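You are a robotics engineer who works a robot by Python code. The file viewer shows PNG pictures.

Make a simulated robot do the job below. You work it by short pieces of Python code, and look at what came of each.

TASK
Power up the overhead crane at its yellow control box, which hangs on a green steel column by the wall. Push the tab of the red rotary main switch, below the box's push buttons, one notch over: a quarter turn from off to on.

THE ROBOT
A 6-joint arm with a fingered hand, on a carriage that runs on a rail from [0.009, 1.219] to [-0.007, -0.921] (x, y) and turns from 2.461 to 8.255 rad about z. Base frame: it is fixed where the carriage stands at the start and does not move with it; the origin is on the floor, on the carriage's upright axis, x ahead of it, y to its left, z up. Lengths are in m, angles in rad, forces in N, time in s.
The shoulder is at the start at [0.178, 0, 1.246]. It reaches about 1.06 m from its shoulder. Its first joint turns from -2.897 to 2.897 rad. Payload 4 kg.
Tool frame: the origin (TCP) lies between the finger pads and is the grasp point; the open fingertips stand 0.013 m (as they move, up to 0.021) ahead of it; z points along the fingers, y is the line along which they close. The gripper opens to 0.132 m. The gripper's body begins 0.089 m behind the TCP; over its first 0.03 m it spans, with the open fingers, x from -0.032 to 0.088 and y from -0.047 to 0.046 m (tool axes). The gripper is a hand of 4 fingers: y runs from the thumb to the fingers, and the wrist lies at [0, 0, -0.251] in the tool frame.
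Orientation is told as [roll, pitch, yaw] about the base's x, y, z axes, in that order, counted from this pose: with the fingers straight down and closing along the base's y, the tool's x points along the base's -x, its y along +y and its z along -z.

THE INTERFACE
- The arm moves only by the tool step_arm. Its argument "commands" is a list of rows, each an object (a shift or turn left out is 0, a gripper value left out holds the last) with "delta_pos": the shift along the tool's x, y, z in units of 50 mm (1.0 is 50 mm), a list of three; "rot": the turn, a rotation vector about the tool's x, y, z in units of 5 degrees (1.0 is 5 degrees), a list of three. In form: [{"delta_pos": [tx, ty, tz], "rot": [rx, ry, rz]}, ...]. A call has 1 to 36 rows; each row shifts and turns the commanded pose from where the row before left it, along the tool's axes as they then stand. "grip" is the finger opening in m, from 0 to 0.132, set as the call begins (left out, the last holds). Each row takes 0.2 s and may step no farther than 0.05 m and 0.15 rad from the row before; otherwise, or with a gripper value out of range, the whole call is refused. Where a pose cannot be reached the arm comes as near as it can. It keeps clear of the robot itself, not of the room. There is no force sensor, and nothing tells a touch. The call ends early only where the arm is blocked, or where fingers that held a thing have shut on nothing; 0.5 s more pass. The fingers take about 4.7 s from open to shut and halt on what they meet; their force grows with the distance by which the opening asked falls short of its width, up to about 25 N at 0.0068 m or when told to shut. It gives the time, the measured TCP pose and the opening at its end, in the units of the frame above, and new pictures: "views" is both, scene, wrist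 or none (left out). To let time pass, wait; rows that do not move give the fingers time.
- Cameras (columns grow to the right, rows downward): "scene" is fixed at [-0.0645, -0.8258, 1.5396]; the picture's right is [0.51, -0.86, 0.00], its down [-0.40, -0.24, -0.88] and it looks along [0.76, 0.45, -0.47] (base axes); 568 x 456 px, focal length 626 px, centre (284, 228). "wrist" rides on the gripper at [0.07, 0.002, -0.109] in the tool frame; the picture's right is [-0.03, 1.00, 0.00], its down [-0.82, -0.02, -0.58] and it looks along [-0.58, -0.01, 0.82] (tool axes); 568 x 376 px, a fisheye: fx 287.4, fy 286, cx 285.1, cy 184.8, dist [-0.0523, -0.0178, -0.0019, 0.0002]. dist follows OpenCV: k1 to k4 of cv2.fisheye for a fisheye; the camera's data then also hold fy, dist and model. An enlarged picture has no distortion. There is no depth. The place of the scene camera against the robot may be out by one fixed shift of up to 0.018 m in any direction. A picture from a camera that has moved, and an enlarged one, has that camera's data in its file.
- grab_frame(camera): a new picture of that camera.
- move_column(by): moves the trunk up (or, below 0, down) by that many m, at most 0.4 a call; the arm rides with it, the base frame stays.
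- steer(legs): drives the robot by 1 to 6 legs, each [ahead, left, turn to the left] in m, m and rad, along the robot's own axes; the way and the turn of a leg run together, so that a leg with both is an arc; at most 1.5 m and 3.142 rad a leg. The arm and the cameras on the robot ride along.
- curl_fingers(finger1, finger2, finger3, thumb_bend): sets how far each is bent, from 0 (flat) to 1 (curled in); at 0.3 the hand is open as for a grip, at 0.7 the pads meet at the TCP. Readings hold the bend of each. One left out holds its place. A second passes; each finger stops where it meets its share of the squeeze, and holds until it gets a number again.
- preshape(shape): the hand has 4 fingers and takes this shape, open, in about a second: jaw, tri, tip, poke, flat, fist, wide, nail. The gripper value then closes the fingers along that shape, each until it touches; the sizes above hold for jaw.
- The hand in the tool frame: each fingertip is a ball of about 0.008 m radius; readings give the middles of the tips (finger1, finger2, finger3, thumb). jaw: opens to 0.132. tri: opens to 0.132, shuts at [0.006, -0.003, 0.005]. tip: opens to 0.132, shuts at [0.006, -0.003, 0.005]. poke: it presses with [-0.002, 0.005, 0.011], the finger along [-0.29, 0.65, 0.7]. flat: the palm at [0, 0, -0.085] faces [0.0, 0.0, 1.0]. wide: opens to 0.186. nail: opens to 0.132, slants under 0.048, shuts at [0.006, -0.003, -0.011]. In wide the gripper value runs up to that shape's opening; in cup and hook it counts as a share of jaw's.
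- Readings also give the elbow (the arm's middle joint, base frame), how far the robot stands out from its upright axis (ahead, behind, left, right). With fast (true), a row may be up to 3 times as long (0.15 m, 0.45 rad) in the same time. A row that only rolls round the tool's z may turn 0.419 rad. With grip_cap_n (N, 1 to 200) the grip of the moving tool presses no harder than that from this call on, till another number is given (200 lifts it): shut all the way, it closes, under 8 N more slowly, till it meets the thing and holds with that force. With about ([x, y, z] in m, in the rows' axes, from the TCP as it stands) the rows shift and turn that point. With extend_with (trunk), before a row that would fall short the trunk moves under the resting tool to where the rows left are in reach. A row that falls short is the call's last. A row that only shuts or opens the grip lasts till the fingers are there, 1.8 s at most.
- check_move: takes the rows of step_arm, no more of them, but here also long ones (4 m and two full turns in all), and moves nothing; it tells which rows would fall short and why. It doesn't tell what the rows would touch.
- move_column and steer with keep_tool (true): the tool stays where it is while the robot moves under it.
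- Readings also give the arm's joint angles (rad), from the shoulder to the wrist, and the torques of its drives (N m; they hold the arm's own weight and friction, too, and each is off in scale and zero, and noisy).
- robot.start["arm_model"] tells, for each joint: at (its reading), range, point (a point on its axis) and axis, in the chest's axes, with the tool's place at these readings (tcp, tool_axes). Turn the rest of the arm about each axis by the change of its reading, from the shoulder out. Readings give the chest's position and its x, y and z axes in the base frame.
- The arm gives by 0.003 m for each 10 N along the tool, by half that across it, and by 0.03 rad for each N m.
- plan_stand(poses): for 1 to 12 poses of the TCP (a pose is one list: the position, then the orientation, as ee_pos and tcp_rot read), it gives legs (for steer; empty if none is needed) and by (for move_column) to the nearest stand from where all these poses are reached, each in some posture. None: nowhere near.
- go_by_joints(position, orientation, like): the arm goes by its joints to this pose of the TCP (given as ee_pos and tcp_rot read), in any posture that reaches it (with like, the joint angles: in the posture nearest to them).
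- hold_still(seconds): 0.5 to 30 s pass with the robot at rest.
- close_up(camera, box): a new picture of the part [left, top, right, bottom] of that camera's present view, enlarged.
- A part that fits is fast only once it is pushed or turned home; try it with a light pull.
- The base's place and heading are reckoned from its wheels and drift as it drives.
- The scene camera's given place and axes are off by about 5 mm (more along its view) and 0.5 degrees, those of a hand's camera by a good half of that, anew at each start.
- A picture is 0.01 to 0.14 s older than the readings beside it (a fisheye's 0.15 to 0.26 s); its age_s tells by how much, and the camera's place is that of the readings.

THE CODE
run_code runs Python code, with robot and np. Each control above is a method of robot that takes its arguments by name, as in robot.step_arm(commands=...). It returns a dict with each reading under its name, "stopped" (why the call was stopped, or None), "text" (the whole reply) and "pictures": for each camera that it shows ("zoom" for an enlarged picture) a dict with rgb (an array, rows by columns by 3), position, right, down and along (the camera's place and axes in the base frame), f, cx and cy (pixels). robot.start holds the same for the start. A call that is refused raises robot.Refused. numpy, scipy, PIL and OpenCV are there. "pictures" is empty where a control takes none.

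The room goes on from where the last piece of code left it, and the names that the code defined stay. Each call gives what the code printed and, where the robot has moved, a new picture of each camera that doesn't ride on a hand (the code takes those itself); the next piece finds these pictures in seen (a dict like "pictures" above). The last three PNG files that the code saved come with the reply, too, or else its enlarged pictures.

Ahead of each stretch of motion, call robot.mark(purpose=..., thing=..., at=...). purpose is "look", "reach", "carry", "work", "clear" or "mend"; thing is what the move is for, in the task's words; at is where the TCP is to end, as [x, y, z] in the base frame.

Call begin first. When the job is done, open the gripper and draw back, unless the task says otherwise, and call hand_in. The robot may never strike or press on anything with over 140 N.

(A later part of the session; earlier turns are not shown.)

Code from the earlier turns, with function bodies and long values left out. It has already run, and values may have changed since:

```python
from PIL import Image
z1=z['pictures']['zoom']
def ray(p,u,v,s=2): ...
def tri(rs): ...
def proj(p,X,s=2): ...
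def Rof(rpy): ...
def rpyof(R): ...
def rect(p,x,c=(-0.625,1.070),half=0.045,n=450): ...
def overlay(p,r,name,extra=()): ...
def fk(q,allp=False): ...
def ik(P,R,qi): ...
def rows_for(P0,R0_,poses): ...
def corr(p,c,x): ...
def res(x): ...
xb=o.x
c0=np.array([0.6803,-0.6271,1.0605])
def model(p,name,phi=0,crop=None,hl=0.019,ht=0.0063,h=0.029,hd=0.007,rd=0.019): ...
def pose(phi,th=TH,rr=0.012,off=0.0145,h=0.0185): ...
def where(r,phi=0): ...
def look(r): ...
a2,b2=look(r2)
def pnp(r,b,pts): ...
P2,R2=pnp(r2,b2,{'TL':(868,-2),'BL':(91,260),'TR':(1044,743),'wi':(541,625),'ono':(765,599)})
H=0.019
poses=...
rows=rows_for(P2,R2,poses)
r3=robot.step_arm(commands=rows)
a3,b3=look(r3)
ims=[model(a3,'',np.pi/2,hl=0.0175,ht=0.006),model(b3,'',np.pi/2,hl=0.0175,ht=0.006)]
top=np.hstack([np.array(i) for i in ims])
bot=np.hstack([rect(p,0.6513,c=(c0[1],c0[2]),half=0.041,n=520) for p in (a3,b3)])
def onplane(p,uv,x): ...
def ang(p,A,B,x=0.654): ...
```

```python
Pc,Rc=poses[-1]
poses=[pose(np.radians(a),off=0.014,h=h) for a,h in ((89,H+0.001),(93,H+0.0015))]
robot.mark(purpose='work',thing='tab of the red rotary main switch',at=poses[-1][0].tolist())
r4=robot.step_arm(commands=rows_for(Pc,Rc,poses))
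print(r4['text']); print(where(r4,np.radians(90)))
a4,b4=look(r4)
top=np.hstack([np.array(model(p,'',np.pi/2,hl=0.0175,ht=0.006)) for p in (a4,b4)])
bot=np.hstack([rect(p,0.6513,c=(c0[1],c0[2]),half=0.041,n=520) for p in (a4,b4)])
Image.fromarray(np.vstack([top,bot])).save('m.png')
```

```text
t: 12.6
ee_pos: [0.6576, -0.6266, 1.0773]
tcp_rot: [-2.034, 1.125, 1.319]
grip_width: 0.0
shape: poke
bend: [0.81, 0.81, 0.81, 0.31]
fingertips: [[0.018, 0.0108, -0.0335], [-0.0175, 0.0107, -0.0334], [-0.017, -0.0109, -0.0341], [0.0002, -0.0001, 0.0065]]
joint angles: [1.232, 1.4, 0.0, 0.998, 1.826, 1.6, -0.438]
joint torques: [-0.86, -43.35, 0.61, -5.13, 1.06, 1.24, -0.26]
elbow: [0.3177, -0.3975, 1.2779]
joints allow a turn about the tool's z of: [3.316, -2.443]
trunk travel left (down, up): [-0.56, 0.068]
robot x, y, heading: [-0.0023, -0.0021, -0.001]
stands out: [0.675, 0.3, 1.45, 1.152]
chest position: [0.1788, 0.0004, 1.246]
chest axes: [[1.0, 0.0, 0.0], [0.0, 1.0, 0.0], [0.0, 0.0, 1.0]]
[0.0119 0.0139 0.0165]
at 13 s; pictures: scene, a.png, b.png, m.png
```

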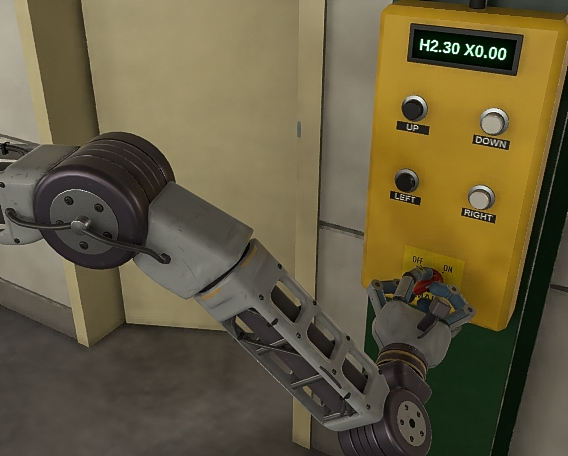

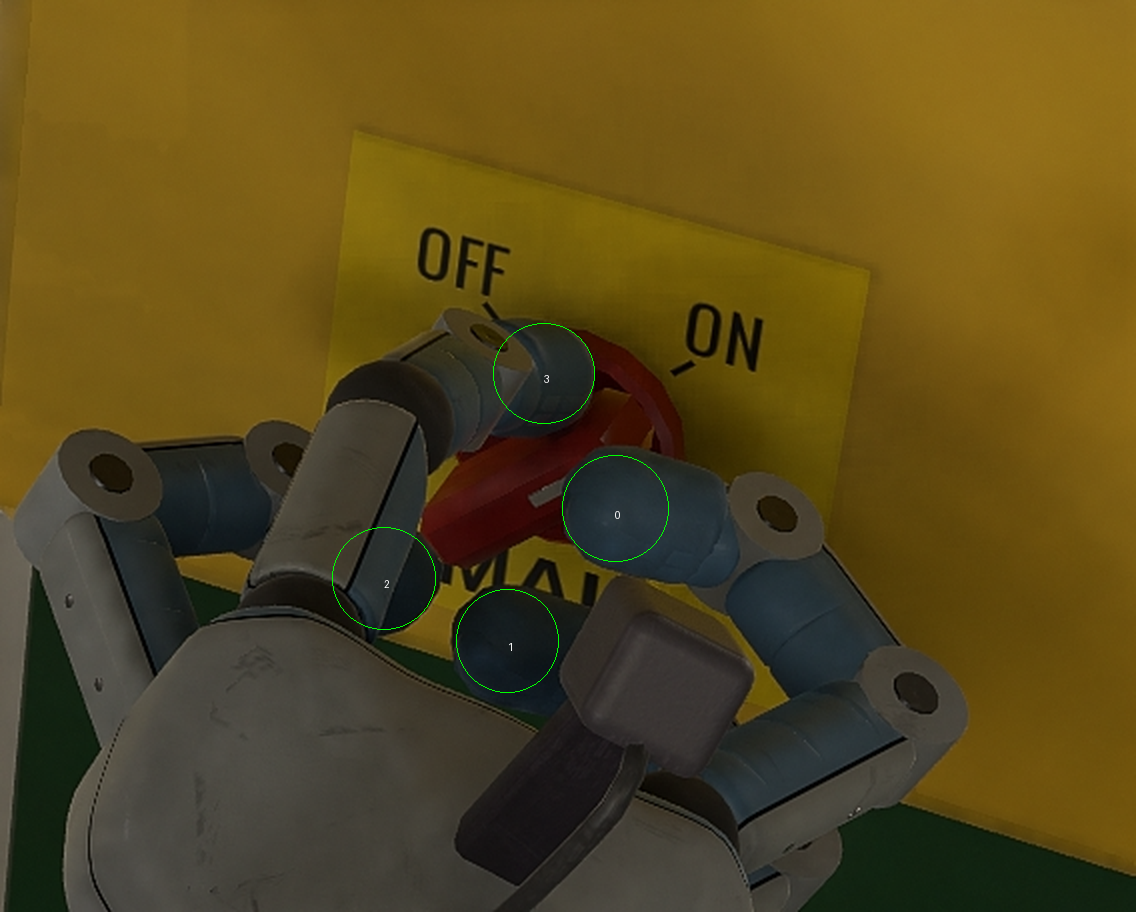

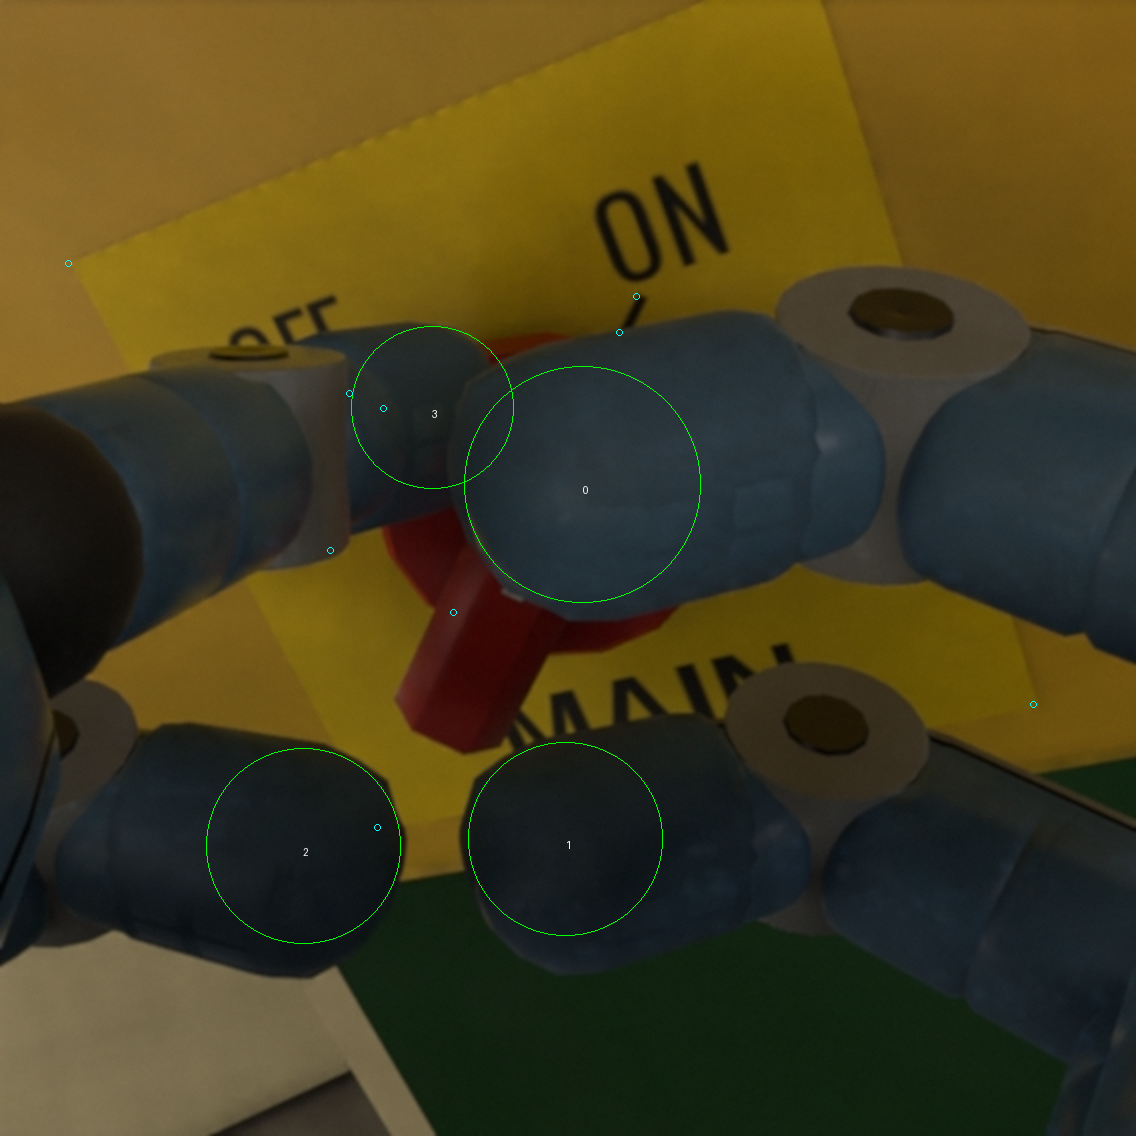

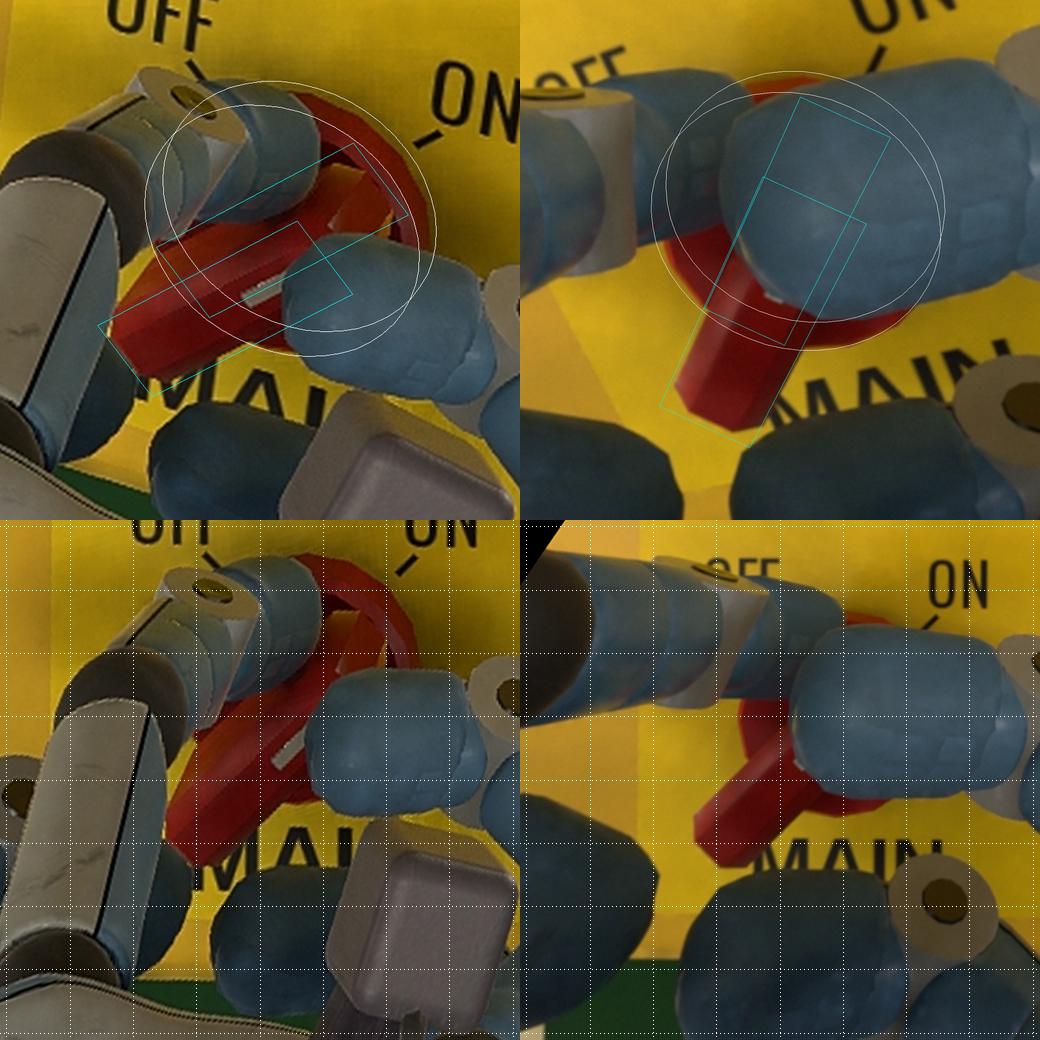

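```python
Pc,Rc=poses[-1]
poses=[pose(np.radians(93),off=o_,h=h) for o_,h in ((0.017,0.024),(0.020,0.034),(0.021,0.052),(0.021,0.078),(0.021,0.106),(0.021,0.130),(0.021,0.145),(0.021,0.15))]
robot.mark(purpose='clear',thing='tab of the red rotary main switch',at=poses[-1][0].tolist())
r5=robot.step_arm(commands=rows_for(Pc,Rc,poses))
print(r5['text'])
a5=corr(robot.close_up(camera='scene',box=[385,235,480,325])['pictures']['zoom'],'s',xb)
im=rect(a5,0.6513,c=(c0[1],c0[2]),half=0.041,n=520)
Image.fromarray(np.hstack([np.array(model(a5,'',np.pi/2,hl=0.0175,ht=0.006)),im])).save('m.png')
def markang(p):
    g=p['rgb'].astype(float); m=(g[...,2]>0.7*g[...,0])&(g[...,2]>70)
    v,u=np.nonzero(m); X=np.array([onplane(p,(2*a+1,2*b+1),0.6513) for a,b in zip(u,v)])-c0
    X=X[np.hypot(X[:,1],X[:,2])<0.019][:,1:]; d=np.linalg.svd(X-X.mean(0),full_matrices=False)[2][0]; d*=np.sign(d[1])
    return len(X),135-np.degrees(np.arctan2(d[1],-d[0]))
print(markang(corr(z1,'s',xb)),markang(a5))
```

```text
t: 14.6
ee_pos: [0.5275, -0.6223, 1.083]
tcp_rot: [-2.036, 1.128, 1.313]
grip_width: 0.0
shape: poke
bend: [0.81, 0.81, 0.81, 0.31]
fingertips: [[0.018, 0.0108, -0.0335], [-0.0175, 0.0107, -0.0334], [-0.017, -0.0109, -0.0341], [0.0002, -0.0001, 0.0065]]
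joint angles: [1.414, 1.309, 0.0, 1.213, 1.674, 1.735, -0.539]
joint torques: [-0.57, -41.53, 1.5, -5.08, 0.91, 1.25, -0.18]
elbow: [0.2451, -0.4157, 1.3186]
joints allow a turn about the tool's z of: [3.491, -2.443]
trunk travel left (down, up): [-0.56, 0.068]
robot x, y, heading: [-0.0023, -0.0021, -0.001]
stands out: [0.545, 0.3, 1.45, 1.152]
chest position: [0.1788, 0.0004, 1.246]
chest axes: [[1.0, 0.0, 0.0], [0.0, 1.0, 0.0], [0.0, 0.0, 1.0]]
(282, np.float64(1.0072227582585072)) (302, np.float64(90.19481377391284))
at 15 s; pictures: scene, m.png
```

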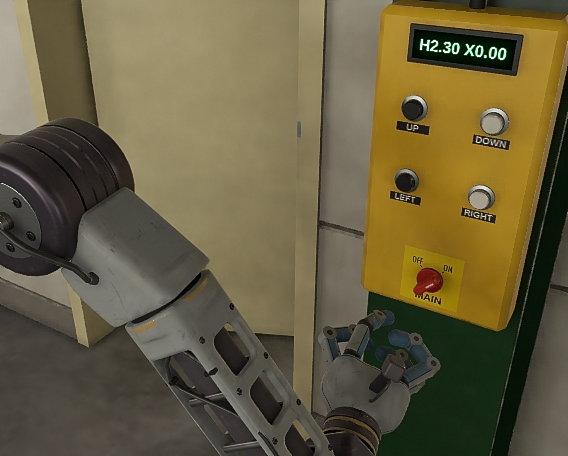

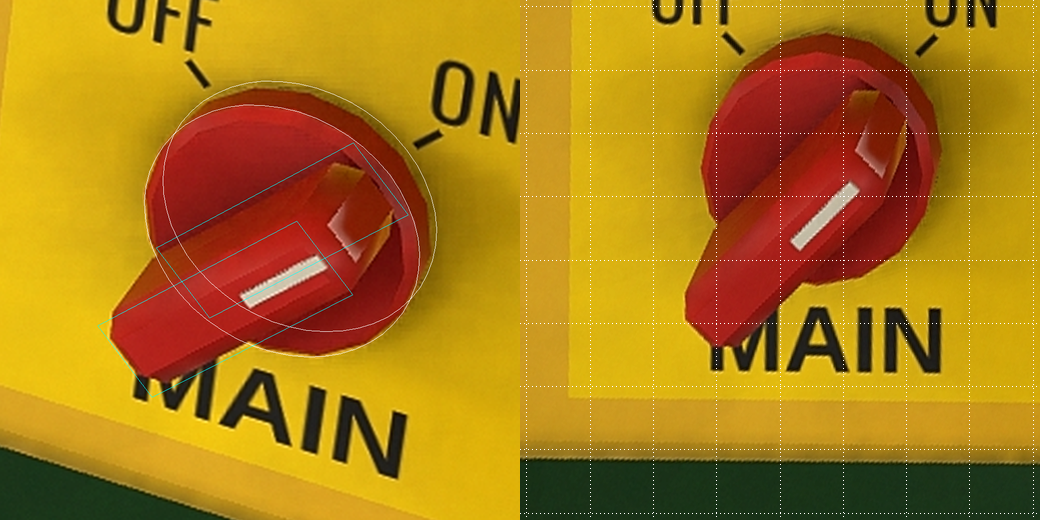

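```python
robot.mark(purpose='clear',thing='tab of the red rotary main switch',at=r5['ee_pos'])
r6=robot.preshape(shape='jaw'); print(r6['grip_width'],r6['stopped'])
a6=corr(robot.close_up(camera='scene',box=[385,235,480,325])['pictures']['zoom'],'s',xb); print(markang(a6))
```

```text
0.1299 None
(302, np.float64(90.17504123758232))
at 15 s; pictures: scene, 040_zoom.png
```

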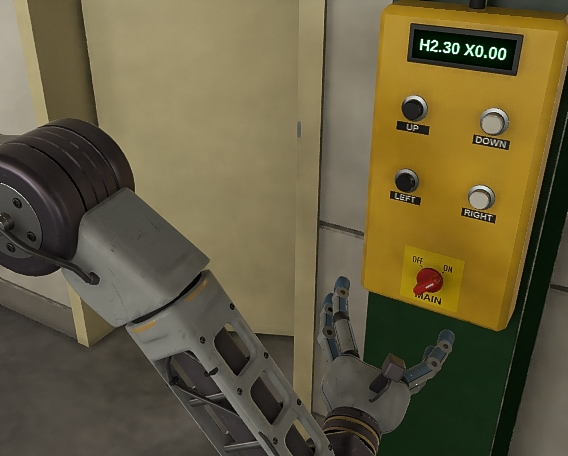

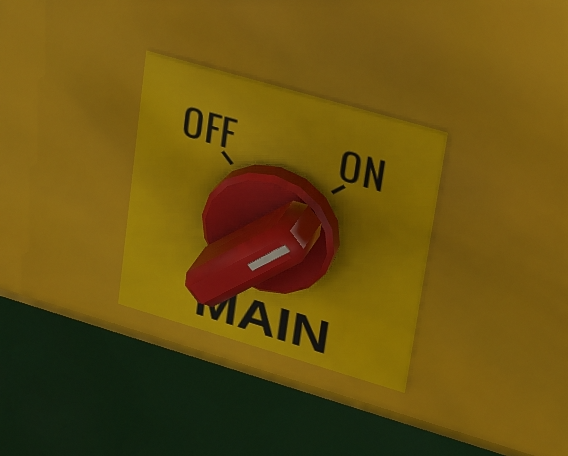

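Request:
hand_in()

```text
Handed in.
```

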